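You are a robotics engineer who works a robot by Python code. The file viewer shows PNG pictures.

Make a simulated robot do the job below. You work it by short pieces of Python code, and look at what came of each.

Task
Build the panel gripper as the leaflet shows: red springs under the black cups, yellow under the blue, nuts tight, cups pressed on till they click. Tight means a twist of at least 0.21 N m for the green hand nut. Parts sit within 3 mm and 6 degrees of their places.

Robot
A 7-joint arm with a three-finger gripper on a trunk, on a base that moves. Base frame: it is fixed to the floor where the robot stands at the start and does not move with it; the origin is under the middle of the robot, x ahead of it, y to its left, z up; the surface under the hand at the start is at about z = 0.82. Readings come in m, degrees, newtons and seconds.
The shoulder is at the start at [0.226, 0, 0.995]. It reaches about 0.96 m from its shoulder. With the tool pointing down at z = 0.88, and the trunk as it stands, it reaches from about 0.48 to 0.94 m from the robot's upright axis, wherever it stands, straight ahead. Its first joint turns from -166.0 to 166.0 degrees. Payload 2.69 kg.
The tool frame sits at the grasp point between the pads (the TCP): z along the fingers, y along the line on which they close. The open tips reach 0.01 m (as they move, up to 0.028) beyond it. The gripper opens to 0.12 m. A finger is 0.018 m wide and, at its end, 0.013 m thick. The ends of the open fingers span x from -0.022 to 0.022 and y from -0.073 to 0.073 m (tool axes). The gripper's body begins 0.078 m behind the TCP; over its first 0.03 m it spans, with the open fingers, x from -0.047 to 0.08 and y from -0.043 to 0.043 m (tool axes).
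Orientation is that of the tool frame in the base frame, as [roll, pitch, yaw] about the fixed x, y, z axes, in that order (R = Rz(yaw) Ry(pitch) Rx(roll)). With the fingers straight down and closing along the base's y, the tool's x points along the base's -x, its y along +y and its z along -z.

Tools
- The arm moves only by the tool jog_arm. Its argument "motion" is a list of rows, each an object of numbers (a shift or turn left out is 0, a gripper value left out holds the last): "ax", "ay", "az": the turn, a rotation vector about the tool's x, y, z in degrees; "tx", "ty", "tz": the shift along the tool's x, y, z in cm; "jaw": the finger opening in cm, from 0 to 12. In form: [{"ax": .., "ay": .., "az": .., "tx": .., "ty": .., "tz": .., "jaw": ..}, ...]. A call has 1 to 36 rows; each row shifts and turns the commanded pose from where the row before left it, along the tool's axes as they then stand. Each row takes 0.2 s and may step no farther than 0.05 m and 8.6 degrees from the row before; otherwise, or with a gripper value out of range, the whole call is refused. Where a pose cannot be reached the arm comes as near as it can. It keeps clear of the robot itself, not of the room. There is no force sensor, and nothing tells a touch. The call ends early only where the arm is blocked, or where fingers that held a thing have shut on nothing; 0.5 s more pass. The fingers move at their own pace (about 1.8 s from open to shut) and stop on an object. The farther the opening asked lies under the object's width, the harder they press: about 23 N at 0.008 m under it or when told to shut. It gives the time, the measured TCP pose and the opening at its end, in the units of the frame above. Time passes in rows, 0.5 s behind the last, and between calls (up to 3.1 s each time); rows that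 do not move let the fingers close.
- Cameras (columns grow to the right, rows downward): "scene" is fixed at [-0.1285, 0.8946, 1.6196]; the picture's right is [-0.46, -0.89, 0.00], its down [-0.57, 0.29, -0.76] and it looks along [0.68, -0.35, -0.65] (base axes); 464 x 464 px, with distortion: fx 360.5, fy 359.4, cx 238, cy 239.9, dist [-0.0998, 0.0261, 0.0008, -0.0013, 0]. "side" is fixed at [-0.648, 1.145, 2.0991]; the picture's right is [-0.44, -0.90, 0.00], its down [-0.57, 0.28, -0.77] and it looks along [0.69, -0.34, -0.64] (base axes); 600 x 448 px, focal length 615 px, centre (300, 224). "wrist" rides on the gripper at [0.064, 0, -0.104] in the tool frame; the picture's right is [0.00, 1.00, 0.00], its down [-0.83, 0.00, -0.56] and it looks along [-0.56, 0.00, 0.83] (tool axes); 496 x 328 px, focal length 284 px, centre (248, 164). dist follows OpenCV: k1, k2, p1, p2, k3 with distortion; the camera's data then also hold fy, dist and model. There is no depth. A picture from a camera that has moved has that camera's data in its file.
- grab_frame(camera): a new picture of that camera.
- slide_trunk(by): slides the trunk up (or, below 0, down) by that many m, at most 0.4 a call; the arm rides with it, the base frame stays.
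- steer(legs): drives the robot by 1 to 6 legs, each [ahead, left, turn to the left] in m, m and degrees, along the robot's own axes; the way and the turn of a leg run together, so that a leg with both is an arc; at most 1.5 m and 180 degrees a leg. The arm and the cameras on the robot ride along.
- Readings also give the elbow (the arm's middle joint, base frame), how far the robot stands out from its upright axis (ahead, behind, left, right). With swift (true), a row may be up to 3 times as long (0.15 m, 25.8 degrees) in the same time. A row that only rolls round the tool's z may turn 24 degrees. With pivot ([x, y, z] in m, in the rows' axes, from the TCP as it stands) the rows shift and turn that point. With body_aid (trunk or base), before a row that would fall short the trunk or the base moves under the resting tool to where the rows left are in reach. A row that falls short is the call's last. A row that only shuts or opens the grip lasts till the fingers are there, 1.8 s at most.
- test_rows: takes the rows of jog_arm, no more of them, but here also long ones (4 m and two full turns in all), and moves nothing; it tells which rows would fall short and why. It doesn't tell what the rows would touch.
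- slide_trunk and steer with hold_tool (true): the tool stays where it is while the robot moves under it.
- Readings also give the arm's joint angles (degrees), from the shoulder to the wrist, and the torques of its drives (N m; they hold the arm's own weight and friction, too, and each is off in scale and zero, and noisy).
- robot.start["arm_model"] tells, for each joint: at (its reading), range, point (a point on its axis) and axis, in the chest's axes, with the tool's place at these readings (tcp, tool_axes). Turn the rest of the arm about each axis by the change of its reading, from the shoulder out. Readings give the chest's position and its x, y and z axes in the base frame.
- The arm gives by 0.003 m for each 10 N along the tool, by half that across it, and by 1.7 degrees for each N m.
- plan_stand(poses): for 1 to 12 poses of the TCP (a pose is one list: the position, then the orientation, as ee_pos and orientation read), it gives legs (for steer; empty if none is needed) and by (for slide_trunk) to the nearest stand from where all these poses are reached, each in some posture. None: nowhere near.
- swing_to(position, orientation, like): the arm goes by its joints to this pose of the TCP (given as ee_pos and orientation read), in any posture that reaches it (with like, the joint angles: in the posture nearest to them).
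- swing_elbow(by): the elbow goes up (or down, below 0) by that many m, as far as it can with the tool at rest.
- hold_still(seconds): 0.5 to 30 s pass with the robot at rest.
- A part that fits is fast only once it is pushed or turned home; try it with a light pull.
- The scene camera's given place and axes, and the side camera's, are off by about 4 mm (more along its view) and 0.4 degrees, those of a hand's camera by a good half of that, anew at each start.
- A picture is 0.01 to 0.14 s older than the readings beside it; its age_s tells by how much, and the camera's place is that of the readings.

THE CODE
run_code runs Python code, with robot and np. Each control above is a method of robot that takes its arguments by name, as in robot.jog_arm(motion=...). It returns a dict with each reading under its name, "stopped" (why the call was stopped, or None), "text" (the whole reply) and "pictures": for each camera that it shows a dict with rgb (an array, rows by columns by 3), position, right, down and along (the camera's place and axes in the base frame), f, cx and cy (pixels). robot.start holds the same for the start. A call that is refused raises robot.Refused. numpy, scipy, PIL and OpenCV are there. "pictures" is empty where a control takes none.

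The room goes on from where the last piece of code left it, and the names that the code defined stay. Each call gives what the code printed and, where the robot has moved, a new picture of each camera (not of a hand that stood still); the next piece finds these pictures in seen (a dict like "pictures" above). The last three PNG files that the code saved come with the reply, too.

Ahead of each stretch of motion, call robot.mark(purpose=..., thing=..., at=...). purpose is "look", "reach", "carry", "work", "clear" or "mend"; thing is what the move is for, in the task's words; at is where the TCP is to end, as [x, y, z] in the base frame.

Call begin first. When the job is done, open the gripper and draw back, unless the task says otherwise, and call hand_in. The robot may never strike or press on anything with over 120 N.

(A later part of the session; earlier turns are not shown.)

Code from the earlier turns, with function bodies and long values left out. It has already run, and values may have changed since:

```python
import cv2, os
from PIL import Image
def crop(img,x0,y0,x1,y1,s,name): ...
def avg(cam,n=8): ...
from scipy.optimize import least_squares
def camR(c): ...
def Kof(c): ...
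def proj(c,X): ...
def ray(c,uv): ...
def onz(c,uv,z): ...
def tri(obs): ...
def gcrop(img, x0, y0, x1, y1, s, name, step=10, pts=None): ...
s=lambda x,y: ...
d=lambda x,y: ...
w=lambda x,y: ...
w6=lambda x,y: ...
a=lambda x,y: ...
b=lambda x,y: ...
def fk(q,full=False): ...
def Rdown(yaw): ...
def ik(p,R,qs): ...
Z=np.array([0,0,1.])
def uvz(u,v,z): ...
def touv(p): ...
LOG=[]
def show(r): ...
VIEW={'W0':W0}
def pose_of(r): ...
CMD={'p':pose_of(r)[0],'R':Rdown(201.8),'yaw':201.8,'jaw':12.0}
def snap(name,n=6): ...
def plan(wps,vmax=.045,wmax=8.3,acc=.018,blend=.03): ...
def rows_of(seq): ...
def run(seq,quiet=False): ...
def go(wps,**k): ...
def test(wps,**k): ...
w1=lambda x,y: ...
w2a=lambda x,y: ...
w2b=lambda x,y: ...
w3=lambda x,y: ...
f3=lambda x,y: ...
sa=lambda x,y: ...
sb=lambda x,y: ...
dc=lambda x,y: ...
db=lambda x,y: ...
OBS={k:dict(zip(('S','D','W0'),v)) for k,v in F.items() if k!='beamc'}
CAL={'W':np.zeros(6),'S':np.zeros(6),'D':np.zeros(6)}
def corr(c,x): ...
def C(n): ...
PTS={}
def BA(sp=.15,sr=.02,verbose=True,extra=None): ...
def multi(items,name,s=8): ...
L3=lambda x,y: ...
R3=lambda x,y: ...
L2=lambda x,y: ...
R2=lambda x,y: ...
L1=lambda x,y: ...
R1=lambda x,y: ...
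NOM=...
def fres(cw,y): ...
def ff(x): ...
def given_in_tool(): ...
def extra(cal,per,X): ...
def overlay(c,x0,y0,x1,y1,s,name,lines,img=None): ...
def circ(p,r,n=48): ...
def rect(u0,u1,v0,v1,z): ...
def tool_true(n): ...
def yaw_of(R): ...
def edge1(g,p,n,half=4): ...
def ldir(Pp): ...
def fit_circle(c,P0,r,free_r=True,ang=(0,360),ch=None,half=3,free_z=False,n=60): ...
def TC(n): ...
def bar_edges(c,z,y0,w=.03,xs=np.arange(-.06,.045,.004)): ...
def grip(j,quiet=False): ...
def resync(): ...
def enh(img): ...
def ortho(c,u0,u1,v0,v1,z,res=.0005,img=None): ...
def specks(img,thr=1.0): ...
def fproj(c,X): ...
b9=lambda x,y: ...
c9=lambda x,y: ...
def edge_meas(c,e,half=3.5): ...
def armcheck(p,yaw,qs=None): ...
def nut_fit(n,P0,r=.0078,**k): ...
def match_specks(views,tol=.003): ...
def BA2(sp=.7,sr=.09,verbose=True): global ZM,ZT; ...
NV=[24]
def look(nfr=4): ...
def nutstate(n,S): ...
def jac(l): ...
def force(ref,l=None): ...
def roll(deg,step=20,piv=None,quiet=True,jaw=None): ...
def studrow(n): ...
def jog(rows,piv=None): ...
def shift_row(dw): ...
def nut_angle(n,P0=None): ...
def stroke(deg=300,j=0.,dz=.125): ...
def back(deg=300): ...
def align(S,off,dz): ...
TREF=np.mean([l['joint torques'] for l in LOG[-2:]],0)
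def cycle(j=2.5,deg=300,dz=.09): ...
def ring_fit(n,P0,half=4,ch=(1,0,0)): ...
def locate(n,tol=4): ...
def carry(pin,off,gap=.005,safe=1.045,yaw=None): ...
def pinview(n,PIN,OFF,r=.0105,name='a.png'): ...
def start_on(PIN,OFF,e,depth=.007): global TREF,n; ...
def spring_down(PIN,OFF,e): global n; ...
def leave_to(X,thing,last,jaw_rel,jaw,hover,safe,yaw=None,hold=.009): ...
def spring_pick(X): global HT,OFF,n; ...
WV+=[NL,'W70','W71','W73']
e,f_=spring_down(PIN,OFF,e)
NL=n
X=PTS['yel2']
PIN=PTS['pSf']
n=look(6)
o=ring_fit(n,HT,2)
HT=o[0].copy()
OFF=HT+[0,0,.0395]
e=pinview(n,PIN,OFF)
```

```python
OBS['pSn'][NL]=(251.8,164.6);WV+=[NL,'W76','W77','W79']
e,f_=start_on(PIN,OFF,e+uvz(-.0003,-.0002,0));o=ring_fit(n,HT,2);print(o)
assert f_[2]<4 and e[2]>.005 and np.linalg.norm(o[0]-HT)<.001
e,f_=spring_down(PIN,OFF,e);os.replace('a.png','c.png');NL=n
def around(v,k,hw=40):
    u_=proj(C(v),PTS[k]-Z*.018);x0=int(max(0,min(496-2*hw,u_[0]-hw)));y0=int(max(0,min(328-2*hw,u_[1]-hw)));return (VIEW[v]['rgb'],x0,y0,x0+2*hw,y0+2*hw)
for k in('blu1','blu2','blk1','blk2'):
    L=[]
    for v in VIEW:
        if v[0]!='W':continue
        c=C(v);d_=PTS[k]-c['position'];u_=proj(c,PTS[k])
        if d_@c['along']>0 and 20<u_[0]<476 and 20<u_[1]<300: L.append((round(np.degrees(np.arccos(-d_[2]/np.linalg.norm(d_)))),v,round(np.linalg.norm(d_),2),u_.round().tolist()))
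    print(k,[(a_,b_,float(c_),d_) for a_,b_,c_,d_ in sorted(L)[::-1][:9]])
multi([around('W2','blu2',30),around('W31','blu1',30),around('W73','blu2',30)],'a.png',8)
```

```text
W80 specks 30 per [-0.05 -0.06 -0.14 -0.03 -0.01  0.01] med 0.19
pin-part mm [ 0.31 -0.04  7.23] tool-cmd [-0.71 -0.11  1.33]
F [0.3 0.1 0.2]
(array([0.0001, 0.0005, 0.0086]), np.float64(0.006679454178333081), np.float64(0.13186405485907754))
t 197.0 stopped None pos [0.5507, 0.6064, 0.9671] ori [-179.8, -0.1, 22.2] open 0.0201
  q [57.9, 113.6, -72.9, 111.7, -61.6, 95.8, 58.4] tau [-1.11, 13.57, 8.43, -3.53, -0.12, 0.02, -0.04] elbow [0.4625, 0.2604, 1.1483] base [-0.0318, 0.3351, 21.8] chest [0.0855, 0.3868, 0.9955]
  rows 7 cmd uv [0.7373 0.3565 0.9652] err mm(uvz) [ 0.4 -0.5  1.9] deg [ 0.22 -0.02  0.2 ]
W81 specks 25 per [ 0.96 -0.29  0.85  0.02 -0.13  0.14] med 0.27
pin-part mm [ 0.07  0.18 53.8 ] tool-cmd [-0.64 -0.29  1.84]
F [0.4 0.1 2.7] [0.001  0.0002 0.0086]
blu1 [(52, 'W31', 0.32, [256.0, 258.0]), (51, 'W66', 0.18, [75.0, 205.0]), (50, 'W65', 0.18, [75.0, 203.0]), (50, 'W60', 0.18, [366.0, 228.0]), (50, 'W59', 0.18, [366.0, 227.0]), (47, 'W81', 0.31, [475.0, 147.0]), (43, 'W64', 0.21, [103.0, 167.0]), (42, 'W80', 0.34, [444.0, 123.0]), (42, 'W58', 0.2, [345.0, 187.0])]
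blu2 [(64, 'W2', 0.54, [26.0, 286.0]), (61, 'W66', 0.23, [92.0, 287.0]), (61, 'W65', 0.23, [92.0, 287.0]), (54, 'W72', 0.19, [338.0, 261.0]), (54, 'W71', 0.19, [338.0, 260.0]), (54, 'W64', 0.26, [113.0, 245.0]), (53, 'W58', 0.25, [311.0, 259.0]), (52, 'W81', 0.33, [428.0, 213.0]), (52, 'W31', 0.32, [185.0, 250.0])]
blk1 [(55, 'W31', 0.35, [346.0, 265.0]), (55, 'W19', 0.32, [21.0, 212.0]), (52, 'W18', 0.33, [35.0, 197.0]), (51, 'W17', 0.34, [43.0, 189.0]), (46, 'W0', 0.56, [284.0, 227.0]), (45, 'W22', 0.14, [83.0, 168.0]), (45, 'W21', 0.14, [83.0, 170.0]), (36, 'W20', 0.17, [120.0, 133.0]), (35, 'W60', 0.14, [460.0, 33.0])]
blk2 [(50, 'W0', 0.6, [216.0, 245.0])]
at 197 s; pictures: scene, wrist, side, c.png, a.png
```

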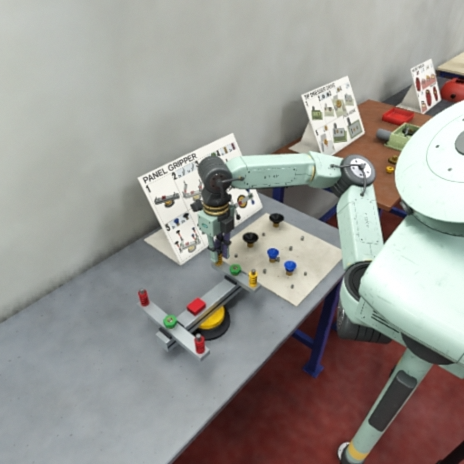

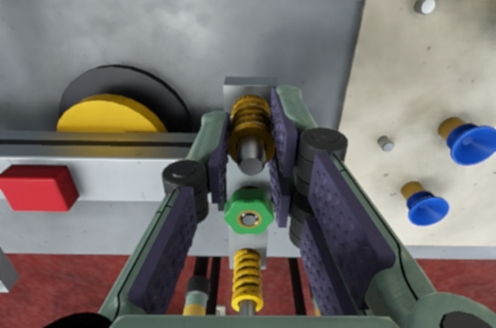

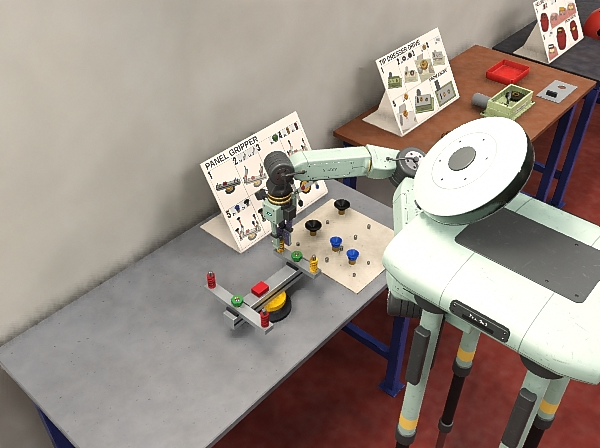

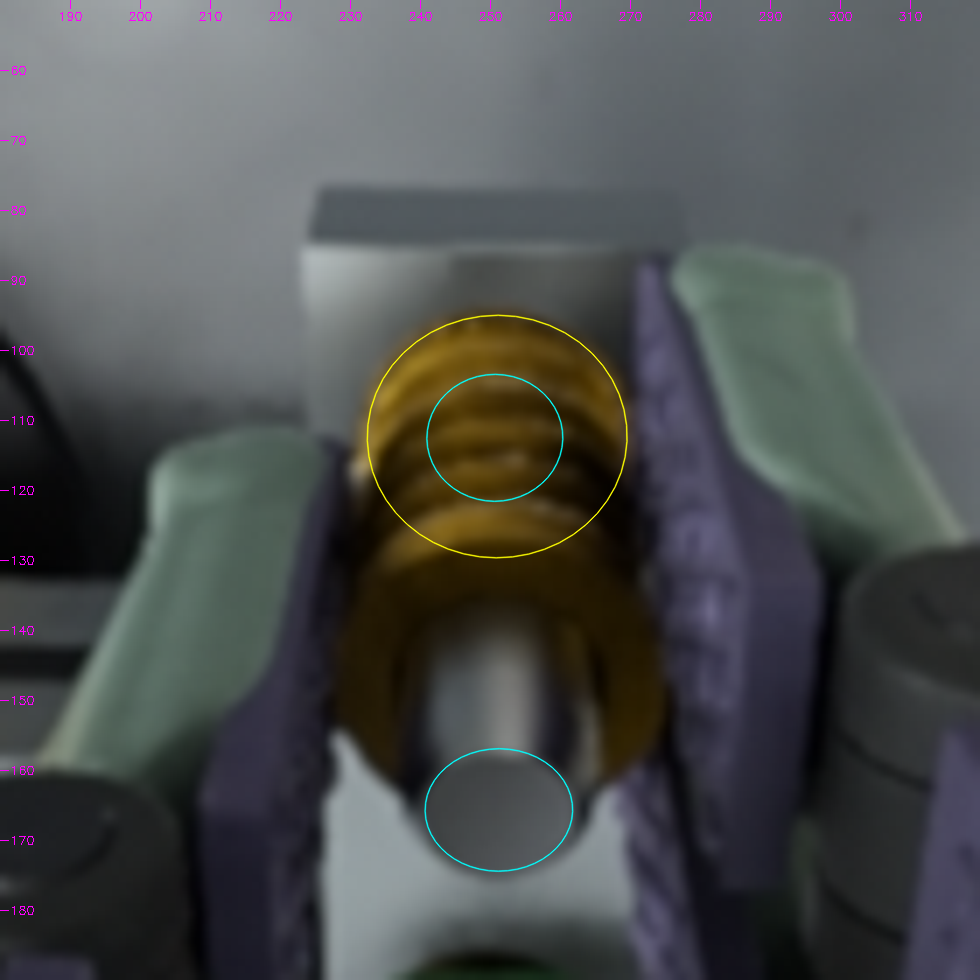

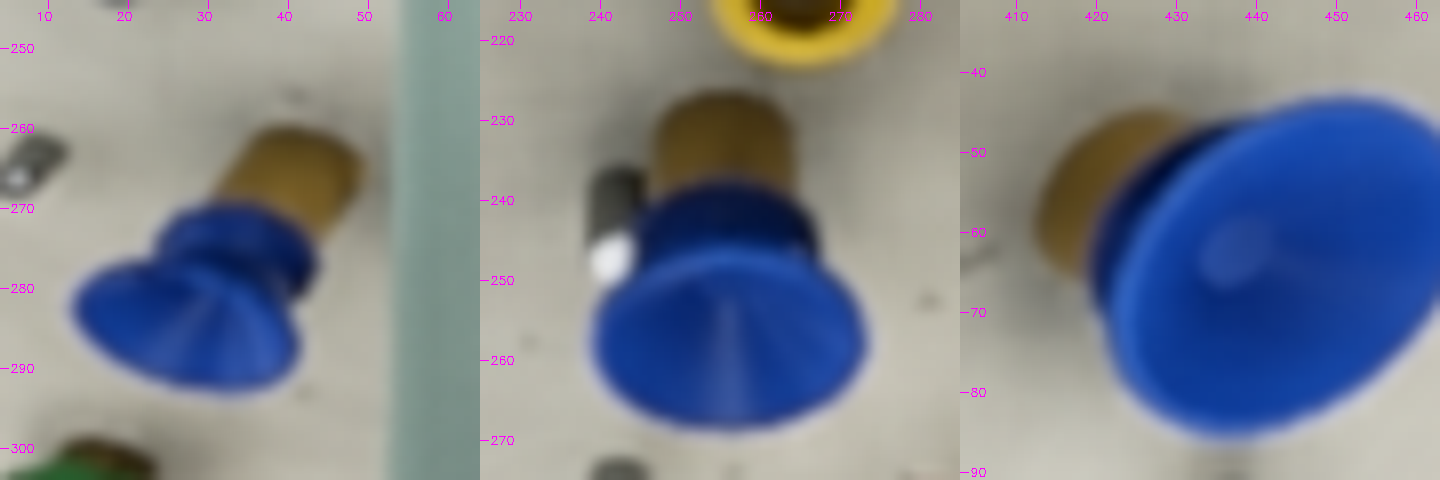

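```python
OBS['pSf'][NL]=(251.1,165.5);WV+=[NL]
for k,v,r0,ch,an in[('blk1','W18',.025,None,(-150,120)),('blk1','W17',.025,None,(-150,120)),('blk1','W20',.025,None,(170,350)),('blk1','W21',.025,None,(160,340)),('blk1','W58',.025,None,(90,270)),
   ('blu1','W31',.018,(1,1,-1),(150,390)),('blu1','W79',.018,(1,1,-1),(150,390)),('blu2','W73',.018,(1,1,-1),(140,370)),('blu2','W79',.018,(1,1,-1),(110,340)),('blu2','W81',.018,(1,1,-1),(110,340))]:
    c=C(v);f_=fit_circle(c,PTS[k],r0,ch=ch,ang=an);print(k,v,touv(f_[0]),round(f_[1],5),round(f_[2],2));OBS[k][v]=tuple(proj(c,f_[0]))
match_specks(WV,.002);BA2(verbose=False);CT=corr(NOM,CAL['W']+given_in_tool().mean(0))
for k in['pSn','pSf','pLf','pLn','studL','studS','blk1','blk2','blu1','blu2']: print(k,touv(PTS[k]),[(v,(proj(C(v),PTS[k])-uv).round(1).tolist()) for v,uv in OBS[k].items()])
X=PTS['blk1'];PIN=PTS['pLf']
leave_to(X,'black cup','second yellow spring',3.6,6.6,.045,1.025,hold=.012)
def rim_fit(n,P0,r0,half=4,ch=None,an=(-45,45,140,220),**k): return fit_circle(TC(n),P0,r0,ch=ch,ang=an,half=half,**k)
n=look();p,R=tool_true(n);hh=R.T@(X-p);o=rim_fit(n,hh,.025,an=(30,330));print(hh,o)
overlay(TC(n),180,50,320,190,7,'a.png',[circ(o[0],o[1]),circ(o[0]+[0,0,.037],.01)])
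```

```text
blk1 W18 [0.7837 0.1569 0.8619] 0.02644 0.13
blk1 W17 [0.7837 0.1566 0.8619] 0.02647 0.14
blk1 W20 [0.7842 0.1566 0.8619] 0.02679 0.07
blk1 W21 [0.7842 0.1564 0.8619] 0.02687 0.1
blk1 W58 [0.783  0.1559 0.8619] 0.02559 0.18
blu1 W31 [0.6839 0.1673 0.8623] 0.01844 0.12
blu1 W79 [0.6844 0.1671 0.8623] 0.0186 0.09
blu2 W73 [0.6097 0.1797 0.8623] 0.01871 0.09
blu2 W79 [0.61   0.1793 0.8623] 0.01833 0.1
blu2 W81 [0.6099 0.1793 0.8623] 0.01854 0.1
693 {'W0': 31, 'W2': 38, 'W3': 27, 'W4': 23, 'W5': 27, 'W6': 21, 'W8': 23, 'W9': 34, 'W10': 39, 'W11': 33, 'W12': 28, 'W13': 30, 'W14': 17, 'W15': 13, 'W16': 29, 'W17': 44, 'W18': 36, 'W19': 42, 'W20': 71, 'W21': 60, 'W23': 61, 'W25': 69, 'W31': 38, 'W32': 41, 'W33': 49, 'W37': 50, 'W38': 42, 'W39': 32, 'W40': 29, 'W42': 67, 'W44': 74, 'W46': 67, 'W50': 67, 'W52': 40, 'W55': 37, 'W57': 44, 'W58': 88, 'W59': 82, 'W61': 76, 'W63': 76, 'W64': 71, 'W65': 68, 'W67': 50, 'W69': 36, 'W70': 65, 'W71': 67, 'W73': 53, 'W75': 42, 'W76': 41, 'W77': 39, 'W79': 90, 'W81': 79}
W [-1.0087 -1.7125  0.9883  0.2428 -0.0695 -0.0895] sd [0.0825 0.5069 0.7669 0.0153 0.0197 0.0233] in tool [-1.1589 -1.8089  1.5037  0.3556  0.0792 -0.318 ] FX [-0.9093 -2.1194  1.6964  0.2755 -0.0464 -0.3305] table 0.8190131387409876 mat 0.8251326004538609
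pSn [0.6126 0.3564 0.9726] [('W31', [-0.2, -0.1]), ('W32', [-0.2, -0.1]), ('W23', [0.1, -0.1]), ('W75', [0.1, -0.3])]
pSf [0.7367 0.3561 0.9726] [('W31', [-0.0, 0.1]), ('W32', [-0.6, 0.2]), ('W33', [0.1, -0.1]), ('W81', [-0.0, 0.5])]
pLf [0.7763 0.5845 0.9726] [('W42', [0.2, -0.3]), ('D', [-0.2, -1.0]), ('W63', [-0.0, -0.2])]
pLn [0.5762 0.5875 0.9726] [('W50', [-0.2, 0.0]), ('D', [-0.0, -0.2]), ('W69', [0.1, 0.2])]
studL [0.676  0.5861 0.9403] [('W2', [0.1, -0.4]), ('W9', [-0.9, 0.1]), ('W12', [0.3, -0.0]), ('W13', [-0.1, 0.1])]
studS [0.6746 0.3563 0.9403] [('W16', [-0.4, 0.2]), ('W19', [0.3, -0.1])]
blk1 [0.7838 0.1568 0.8616] [('S', [-0.1, 0.0]), ('D', [-0.1, -0.0]), ('W0', [-0.0, 0.2]), ('W18', [-0.1, 0.2]), ('W17', [0.2, 0.1]), ('W20', [-0.3, 0.0]), ('W21', [-0.0, -0.3]), ('W58', [-0.4, -2.8])]
blk2 [0.7823 0.013  0.8616] [('S', [0.0, -0.0]), ('D', [-0.0, 0.0]), ('W0', [-0.0, 0.0])]
blu1 [0.6839 0.1669 0.8615] [('S', [0.0, 0.2]), ('D', [-0.0, 0.2]), ('W0', [-0.1, 0.2]), ('W31', [0.1, -0.0]), ('W79', [-0.0, 0.1])]
blu2 [0.6094 0.1793 0.8615] [('S', [0.1, 0.1]), ('D', [0.0, 0.1]), ('W0', [-0.1, 0.3]), ('W73', [0.1, 0.0]), ('W79', [-0.1, -0.0]), ('W81', [-0.1, -0.0])]
t 200.5 stopped None pos [0.6679, 0.4395, 0.9096] ori [179.8, 0.3, 22.3] open 0.0657
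  q [72.0, 102.1, -78.0, 100.9, -75.6, 99.5, 30.8] tau [-0.63, 17.33, 10.24, -2.27, -0.1, -0.15, -0.1] elbow [0.4274, 0.1764, 1.0751] base [-0.0318, 0.3351, 21.8] chest [0.0856, 0.3868, 0.9955]
  rows 11 cmd uv [0.7838 0.1568 0.9066] err mm(uvz) [0.1 0.5 3. ] deg [-0.3  0.2  0.3]
W82 specks 46 per [ 1.08 -0.13  0.26 -0.08  0.03  0.03] med 0.16
[ 0.0007 -0.0002  0.0468] (array([ 0.0008, -0.0003,  0.0468]), np.float64(0.02663916693588785), np.float64(0.05562967900588599))
at 200 s; pictures: scene, wrist, side, a.png
```

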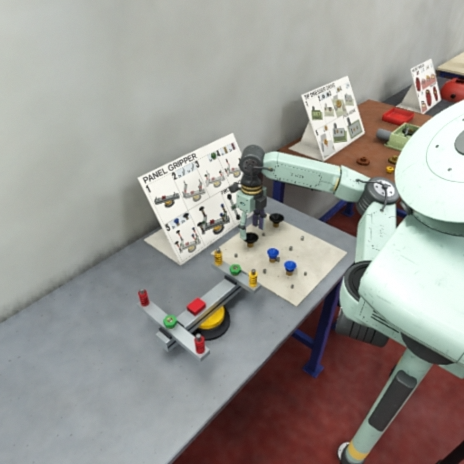

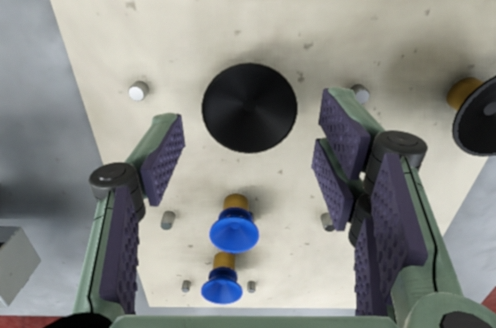

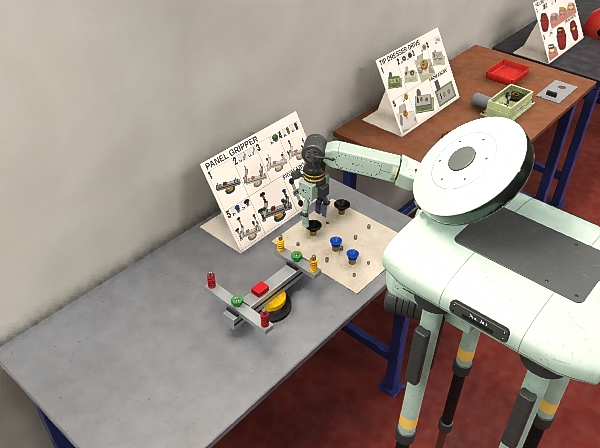

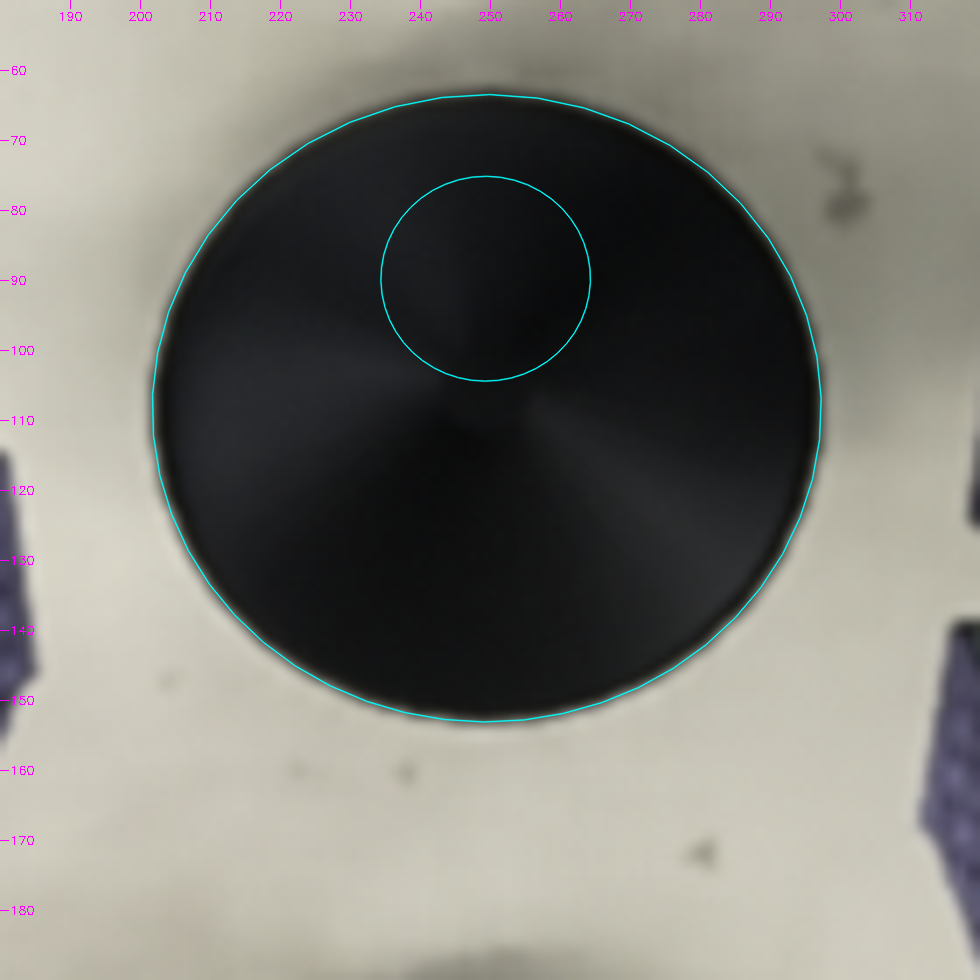

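```python
CH=.0364
def gam(img,g=.5): return (255*(img/255.)**g).astype(np.uint8)
def cup_pick(X,r0,ch,first=True):
    global n,HT,OFF,NPRE
    if first: n=look()
    p,R=tool_true(n);hh=R.T@(X-p);o=rim_fit(n,hh,r0,ch=ch,an=(50,310));print(hh,o);assert abs(o[1]-r0)<.0008 and o[2]<.25
    t=CMD['p']+R@(o[0]-[0,.0002,.010]);go([(t,None,None,.012)],acc=.008)
    n=look();p,R=tool_true(n);hh=R.T@(X-p);o=rim_fit(n,hh*[0,0,1],r0,5,ch=ch,an=(50,310));print(hh,o);assert abs(o[1]-r0)<.0008 and o[2]<.25;NPRE=n
    e=(o[0]-[0,.0002,0])*[1,1,0];t=CMD['p']+(R@e*.8 if np.linalg.norm(e)>.0009 else 0)
    run([(t,CMD['yaw'],0.)]*3,True);print('open',LOG[-1]['opening']);assert LOG[-1]['opening']>2*r0-.006
    n=look();p,R=tool_true(n);h2=R.T@(X-p);o=rim_fit(n,(hh+h2)/2*[0,0,1],o[1],ch=ch,an=CAN);print(o);HT=o[0].copy();OFF=HT+[0,0,CH]
    multi([(gam(VIEW[k]['rgb']),175,75,325,215) for k in(NPRE,n)],'b.png',5)
CAN=(-45,45,140,220)
cup_pick(X,.0266,None,False)
```

```text
[ 0.0007 -0.0002  0.0468] (array([ 0.0007, -0.0003,  0.0468]), np.float64(0.026611091281807043), np.float64(0.0551472313387244))
t 201.7 stopped None pos [0.6697, 0.4425, 0.8705] ori [179.9, 0.3, 22.4] open 0.0657
  q [72.2, 99.6, -81.2, 102.8, -78.5, 96.6, 31.4] tau [-0.15, 17.32, 10.75, -0.89, -0.16, -0.13, -0.03] elbow [0.4295, 0.1733, 1.0614] base [-0.0318, 0.3351, 21.8] chest [0.0856, 0.3868, 0.9955]
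  rows 4 cmd uv [0.7843 0.1572 0.8699] err mm(uvz) [2.4 2.2 0.6] deg [-0.21  0.24  0.4 ]
W83 specks 31 per [-0.08  0.21  0.75  0.01  0.03  0.02] med 0.16
[-0.0011  0.0013  0.0102] (array([-0.001 ,  0.0013,  0.0102]), np.float64(0.026715834311364966), np.float64(0.04786373316680373))
open 0.052
W84 specks 34 per [ 0.92  0.29 -0.04  0.02  0.01  0.06] med 0.2
(array([-0.0003,  0.0006,  0.0099]), np.float64(0.02689469731759644), np.float64(0.07016118315549165))
at 203 s; pictures: scene, wrist, side, b.png
```

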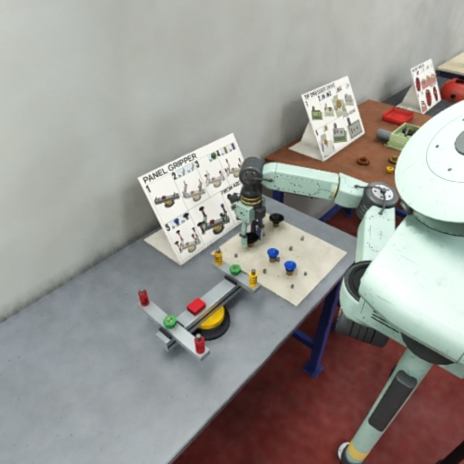

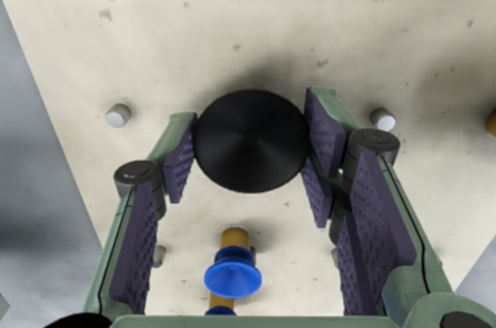

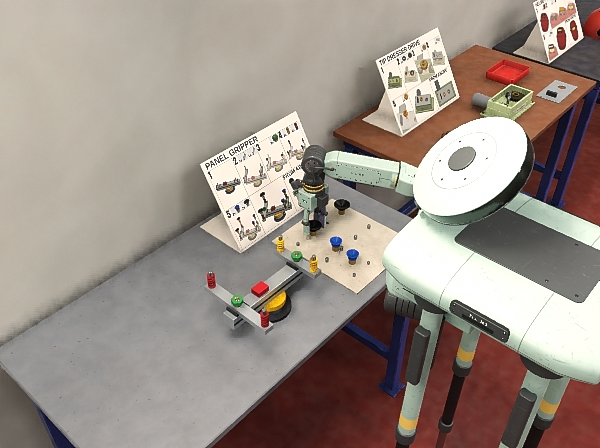

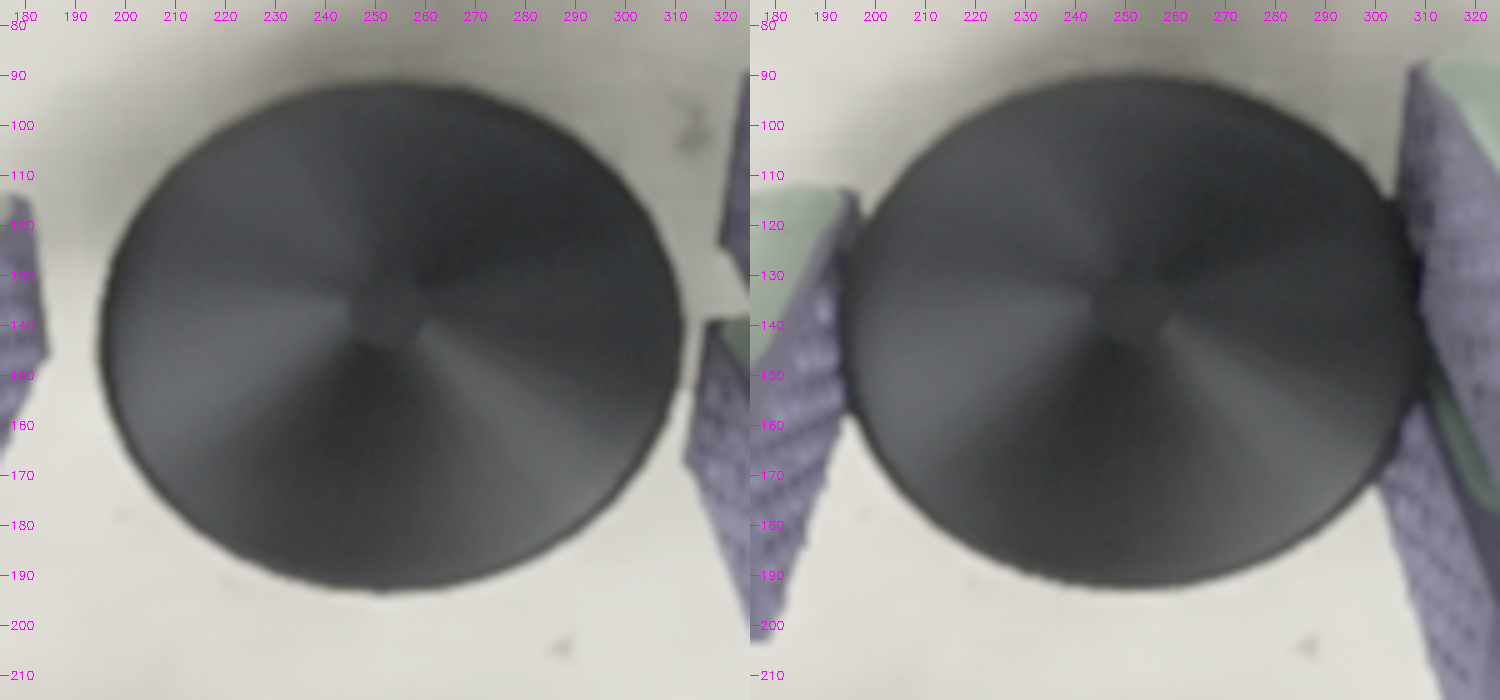

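```python
def rim_pts(n,P0,r0,ch,an):
    c=TC(n);g=c['rgb'].astype(float);g=g.mean(2) if ch is None else g@np.array(ch,float)
    angs=np.radians(np.concatenate([np.arange(a_,b_,3.) for a_,b_ in np.reshape(an,(-1,2))]));dirs=np.c_[np.cos(angs),np.sin(angs),0*angs]
    uv=proj(c,P0+r0*dirs);nn=proj(c,P0+r0*1.1*dirs)-uv;nn/=np.linalg.norm(nn,axis=1)[:,None]
    return np.array([ray(c,edge1(g,a_,b_,2.5)[0]) for a_,b_ in zip(uv,nn)])
def cup_pose(n,P0,r0,ch,an=None,sz=.3):
    an=an or CAN;P1=rim_fit(n,P0,r0,4,ch=ch,an=an)[0];RY=rim_pts(n,P1,r0,ch,an);cp=CT['position']
    def f(x):
        c0=x[:3]/1000;ax=np.array([np.radians(x[3]),np.radians(x[4]),1]);Pp=cp+RY*(((c0-cp)@ax)/(RY@ax))[:,None]
        return np.r_[(np.linalg.norm(Pp-c0,axis=1)-r0)*1000/.15,(x[2]-P0[2]*1000)/sz,x[3:]/2]
    s_=least_squares(f,np.r_[P1*1000,0,0],loss='soft_l1');return s_.x.round(2)
R0=rim_fit(NPRE,np.array([-.001,.0013,.0102]),.0267,an=CAN)[1];print(R0,cup_pose(NPRE,np.array([-.001,.0013,.0102]),R0,None),cup_pose(n,HT,R0,None))
robot.mark(purpose='carry',thing='black cup',at=list(np.r_[PIN[:2],.958+OFF[2]]))
BIAS=uvz(-.0015,.0003,.0013)
carry(PIN,OFF);n=look(6);print(cup_pose(n,HT,R0,None));e=pinview(n,PIN,OFF,.01)
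def fixedview(PIN,name='c.png',extra=()):
    ims=[]
    for k,cam in(('S','scene'),('D','side')):
        c=dict(C(k));c['rgb']=avg(cam,6)['rgb'];u_=proj(c,PIN).round().astype(int)
        overlay(c,u_[0]-25,u_[1]-30,u_[0]+25,u_[1]+25,12,'/tmp/u.bmp',list(extra));ims.append(np.array(Image.open('/tmp/u.bmp')))
    Image.fromarray(np.hstack(ims)).save(name)
p,R=tool_true(n);fixedview(PIN,extra=[circ(p+R@OFF,.01)])
```

```text
0.026822246967913584 [-1.01  1.24 10.35 -0.22 -0.1 ] [-0.26  0.52  9.85 -0.24  0.1 ]
t 207.1 stopped None pos [0.5021, 0.8343, 1.0233] ori [179.9, 0.2, 22.4] open 0.052
  q [16.9, 116.1, -78.2, 83.3, -64.5, 103.6, 71.7] tau [0.1, 18.42, 9.92, -3.14, -0.06, -0.11, -0.09] elbow [0.4965, 0.4845, 1.1592] base [-0.0318, 0.3351, 21.8] chest [0.0856, 0.3869, 0.9955]
  rows 19 cmd uv [0.7781 0.5848 1.0226] err mm(uvz) [-0.   0.6  0.7] deg [-0.17  0.15  0.4 ]
W85 specks 71 per [-0.76  0.06  0.21  0.04 -0.01  0.13] med 0.15
[-0.14  0.53  9.9  -1.06 -0.19]
pin-part mm [-0.69  0.92 -4.58] tool-cmd [-0.64 -0.56  0.88]
at 207 s; pictures: scene, wrist, side, a.png, c.png
```

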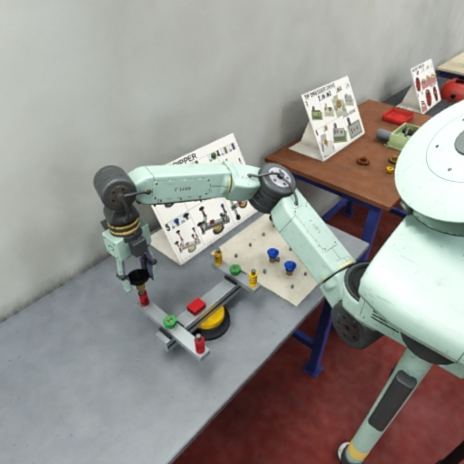

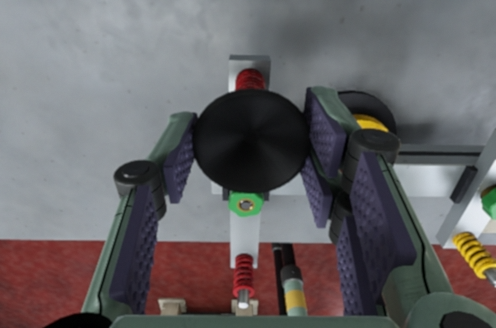

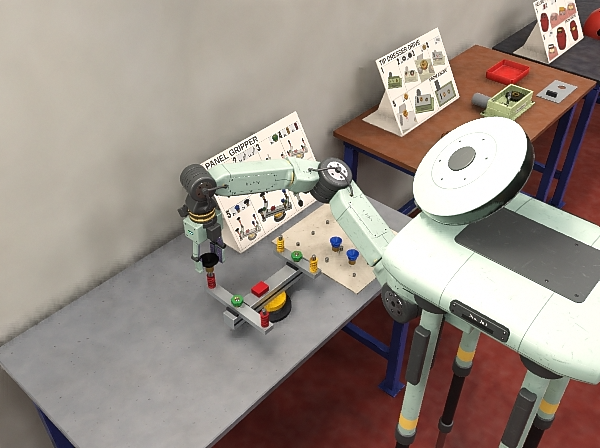

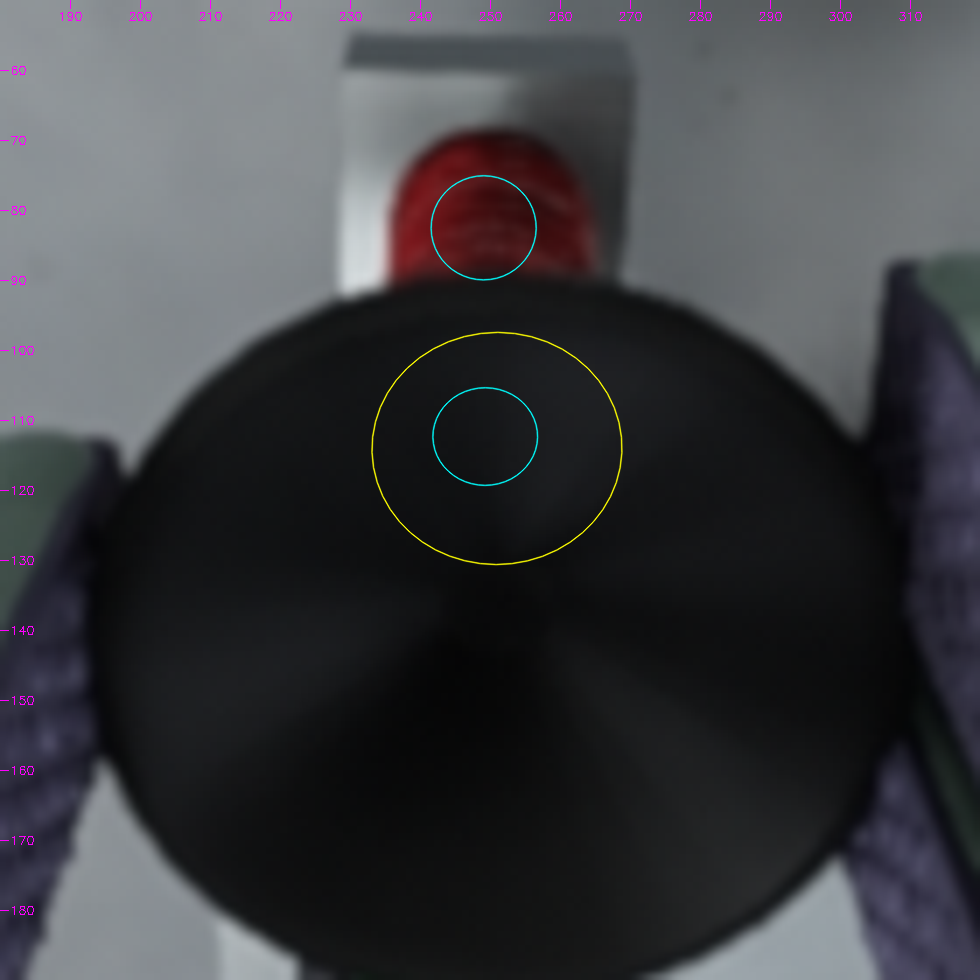

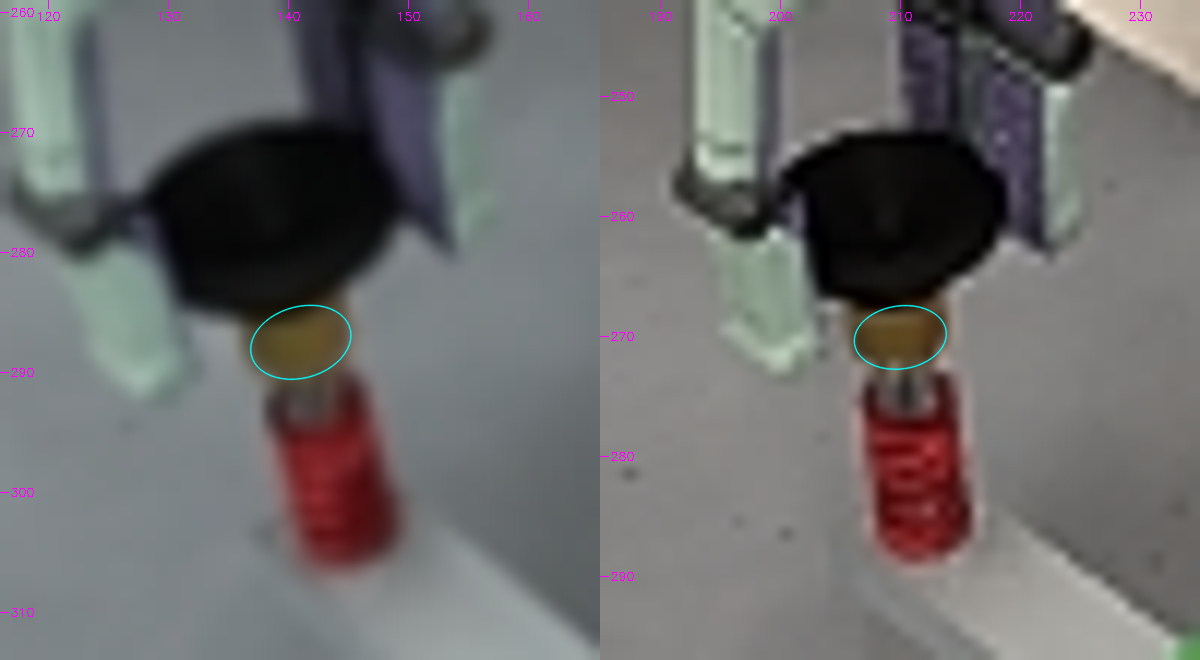

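```python
OFF=np.array([-.0004,.0005,OFF[2]]);e=pinview(n,PIN,OFF,.01)
e,f_=start_on(PIN,OFF,e,.006);print(cup_pose(n,HT,R0,None,sz=2))
```

```text
pin-part mm [-0.56  0.83 -4.58] tool-cmd [-0.64 -0.56  0.88]
W86 specks 73 per [0.11 0.16 0.15 0.02 0.02 0.01] med 0.16
pin-part mm [ 0.48 -0.49  4.95] tool-cmd [-1.14 -0.    1.93]
F [ 1.  -0.7  1.1]
[-0.26  0.55 10.13 -1.33  0.1 ]
at 209 s; pictures: scene, wrist, side, a.png
```

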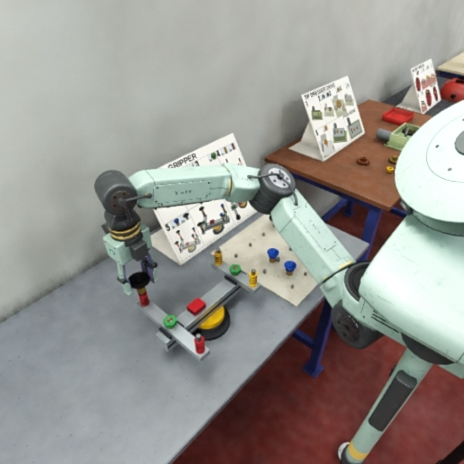

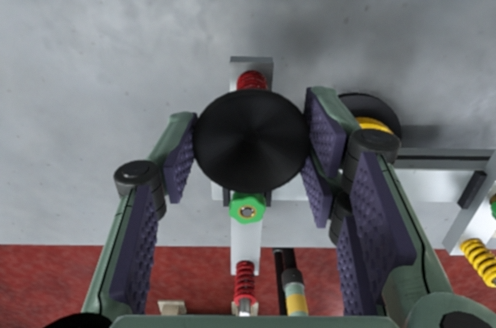

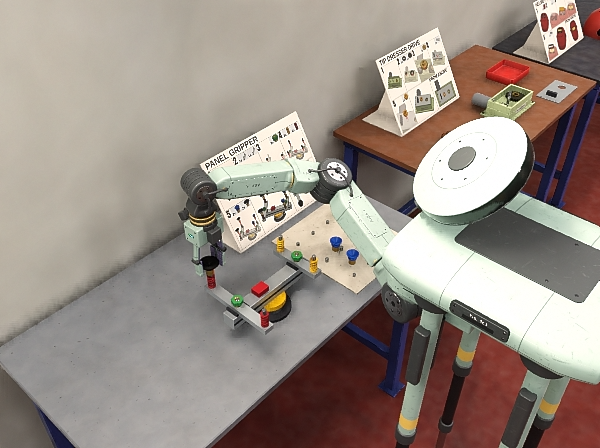

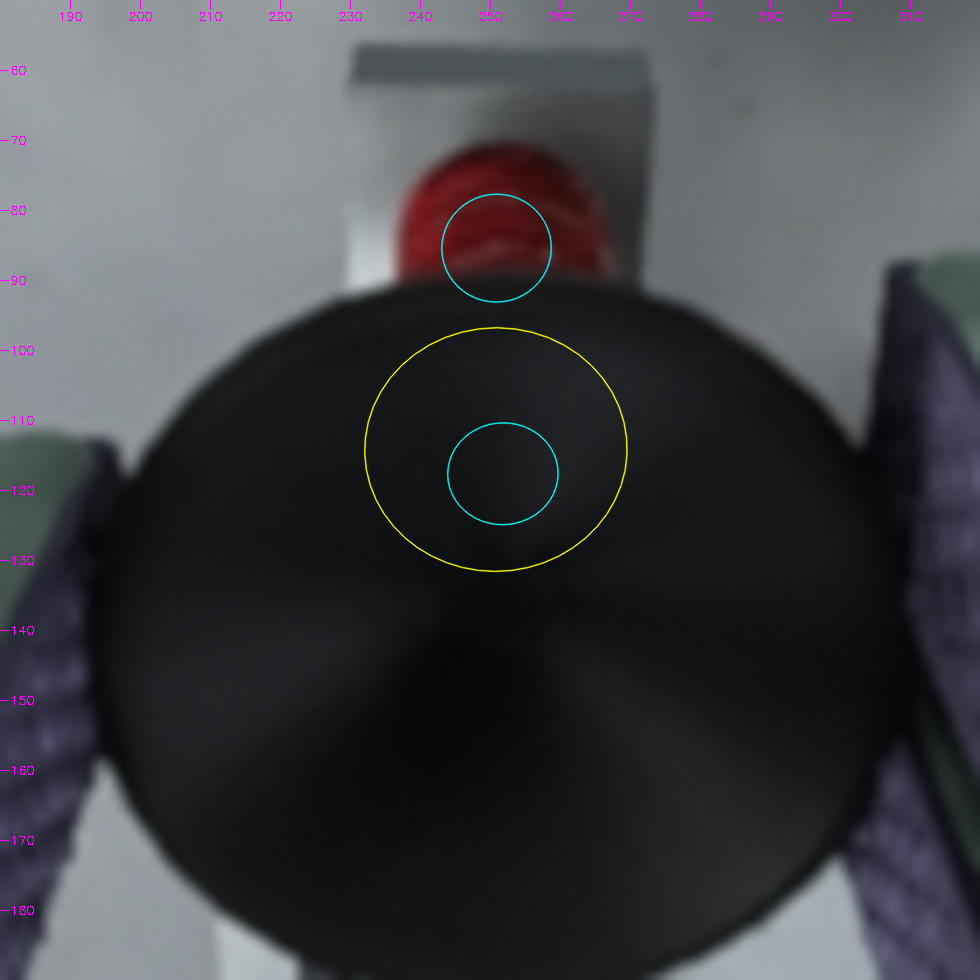

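```python
def cupstate(r0,ch):
    global n
    n='W%d'%NV[0];NV[0]+=1;snap(n,4)
    import io,contextlib
    with contextlib.redirect_stdout(io.StringIO()): locate(n)
    p,R=tool_true(n);o=rim_fit(n,HT,r0,5,ch=ch,an=CAN);r_=R@ray(TC(n),proj(TC(n),o[0]));cp=C(n)['position']
    s_=((PIN-cp)[:2]@r_[:2])/(r_[:2]@r_[:2]);ztop=(cp+s_*r_)[2]
    e=PIN-(p+R@OFF);f_=force(TREF)
    print(n,'cmdz %.4f'%CMD['p'][2],'depth',(touv(e)*1000).round(2),'give %.2f'%((p-CMD['p'])[2]*1000),'F',f_,'rim in tool',((o[0]-HT)*1000)[:2].round(2),'r %.2f'%(o[1]*1000),'rim z by ray %.4f'%ztop,'open',LOG[-1]['opening'])
    return e,f_
def push(dz,lat=0,k=2):
    t=CMD['p']+lat;return run([(t-Z*z,CMD['yaw'],CMD['jaw']) for z in np.linspace(0,dz,k+1)[1:]],True)
robot.mark(purpose='work',thing='black cup',at=list(np.r_[PIN[:2],.958+OFF[2]]))
push(.005,e*[.4,.4,0]);e,f_=cupstate(R0,None)
for i in range(8):
    push(.002);e,f_=cupstate(R0,None)
    if f_[2]>17: break
fixedview(PIN)
```

```text
W87 cmdz 1.0070 depth [ 0.63 -0.55  9.58] give 2.30 F [ 0.  -0.5  0.7] rim in tool [ 0.06 -0.01] r 27.02 rim z by ray 1.0000 open 0.052
W88 cmdz 1.0050 depth [ 0.91 -0.06 11.53] give 2.35 F [ 0.6 -0.1  0.4] rim in tool [ 0.03 -0.04] r 27.02 rim z by ray 0.9986 open 0.052
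W89 cmdz 1.0030 depth [ 0.53  0.54 13.42] give 2.46 F [-0.   0.8  1.5] rim in tool [ 0.04 -0.06] r 26.99 rim z by ray 0.9960 open 0.052
W90 cmdz 1.0010 depth [ 0.49  0.19 13.61] give 4.28 F [ 1.2 -1.1  4.9] rim in tool [ 0.   -0.06] r 27.02 rim z by ray 0.9960 open 0.052
W91 cmdz 0.9990 depth [ 0.39 -0.06 13.78] give 6.10 F [ 0.4 -1.8  8.9] rim in tool [-0.   -0.06] r 27.02 rim z by ray 0.9955 open 0.052
W92 cmdz 0.9970 depth [ 0.59  0.2  13.75] give 8.14 F [ 1.5 -0.8 14.4] rim in tool [-0.05 -0.05] r 27.05 rim z by ray 0.9962 open 0.052
W93 cmdz 0.9950 depth [ 0.76  0.24 13.71] give 10.18 F [ 2.  -0.4 18.9] rim in tool [ 0.01 -0.04] r 27.01 rim z by ray 0.9965 open 0.052
at 213 s; pictures: scene, wrist, side, c.png
```

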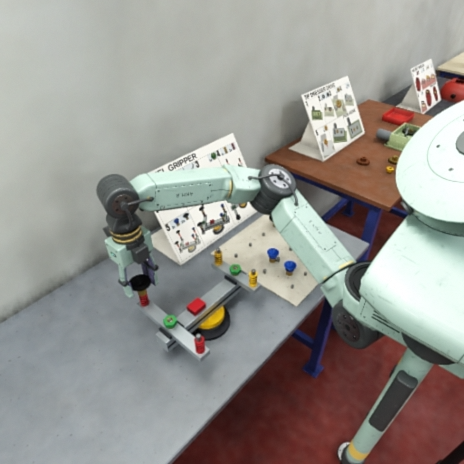

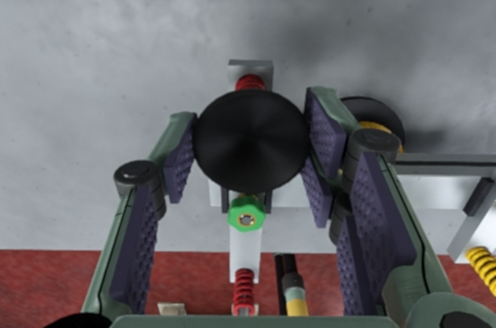

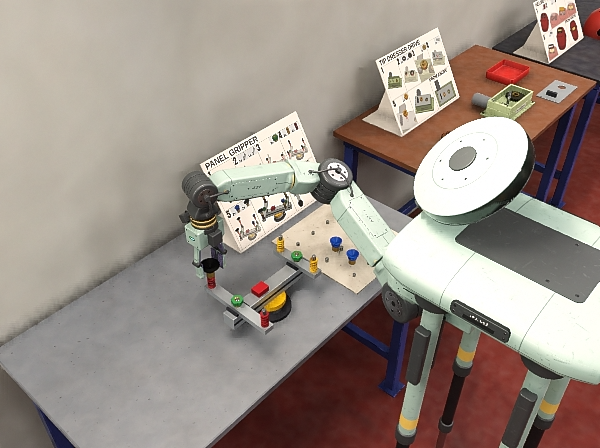

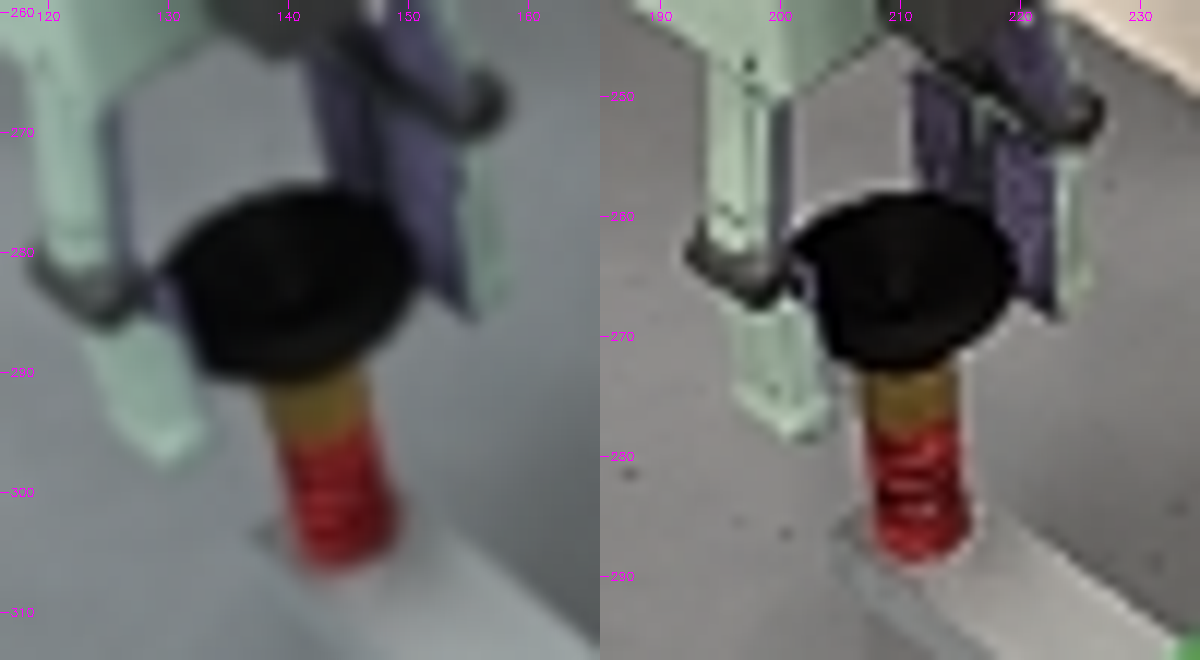

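```python
push(-.0105,k=4);e,f_=cupstate(R0,None)
```

```text
W94 cmdz 1.0055 depth [ 0.57  0.03 13.06] give 0.32 F [ 0.1  0.2 -1.6] rim in tool [ 0.01 -0.03] r 27.01 rim z by ray 0.9964 open 0.052
at 214 s; pictures: scene, wrist, side
```

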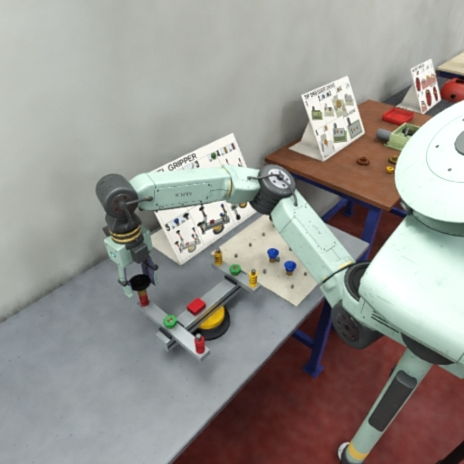

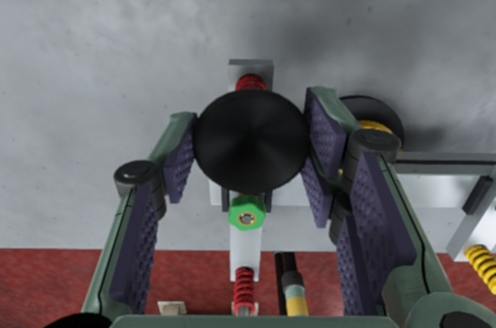

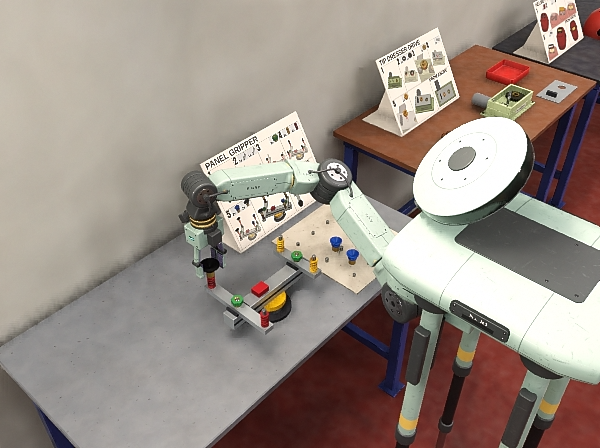

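```python
push(-.002,k=2);e,f_=cupstate(R0,None)
```

```text
W95 cmdz 1.0075 depth [ 0.27  0.14 11.06] give 0.32 F [ 0.5 -0.  -1.1] rim in tool [ 0.02 -0.05] r 27.02 rim z by ray 0.9980 open 0.052
at 215 s; pictures: scene, wrist, side
```

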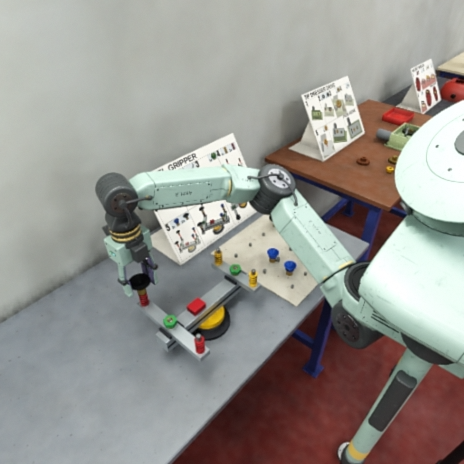

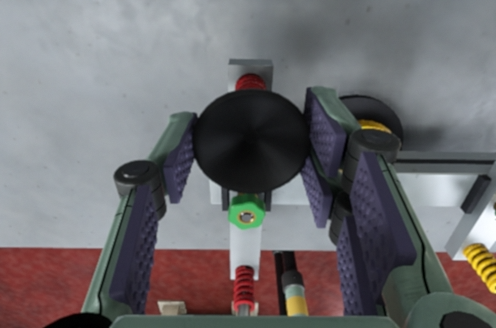

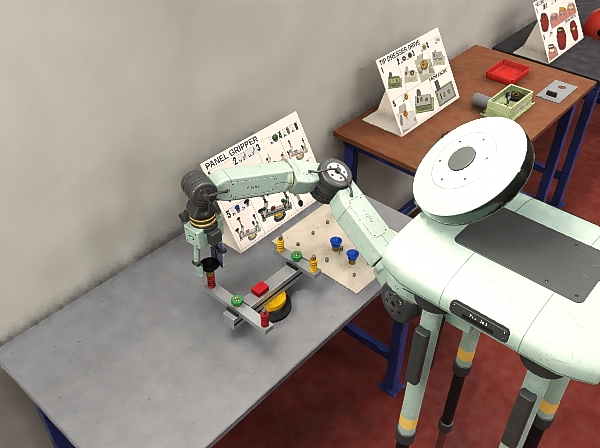

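```python
push(-.0125,k=3);e,f_=cupstate(R0,None)
push(.006,e*[.6,.6,0],k=3);push(.016,k=4);e,f_=cupstate(R0,None)
push(.005,k=2);e,f_=cupstate(R0,None)
for i in range(5):
    fp=f_[2];push(.002);e,f_=cupstate(R0,None)
    if f_[2]>36 or e[2]>.0155 or f_[2]<fp-1: break
```

```text
W96 cmdz 1.0200 depth [ 0.3   0.34 -1.97] give 0.85 F [ 0.1 -0.1 -1. ] rim in tool [ 0.01 -0.02] r 27.01 rim z by ray 1.0110 open 0.052
W97 cmdz 0.9980 depth [ 0.19 -0.06 13.84] give 7.05 F [ 1.5 -0.7 13.9] rim in tool [-0.02 -0.04] r 27.03 rim z by ray 0.9954 open 0.052
W98 cmdz 0.9930 depth [ 0.63  0.15 16.75] give 9.14 F [ 2.   0.6 19.2] rim in tool [-1.4   0.04] r 27.78 rim z by ray 0.9958 open 0.052
W99 cmdz 0.9910 depth [ 0.87 -0.06 17.21] give 10.68 F [ 2.3 -0.4 19.1] rim in tool [-1.72  0.05] r 27.95 rim z by ray 0.9963 open 0.052
at 219 s; pictures: scene, wrist, side
```

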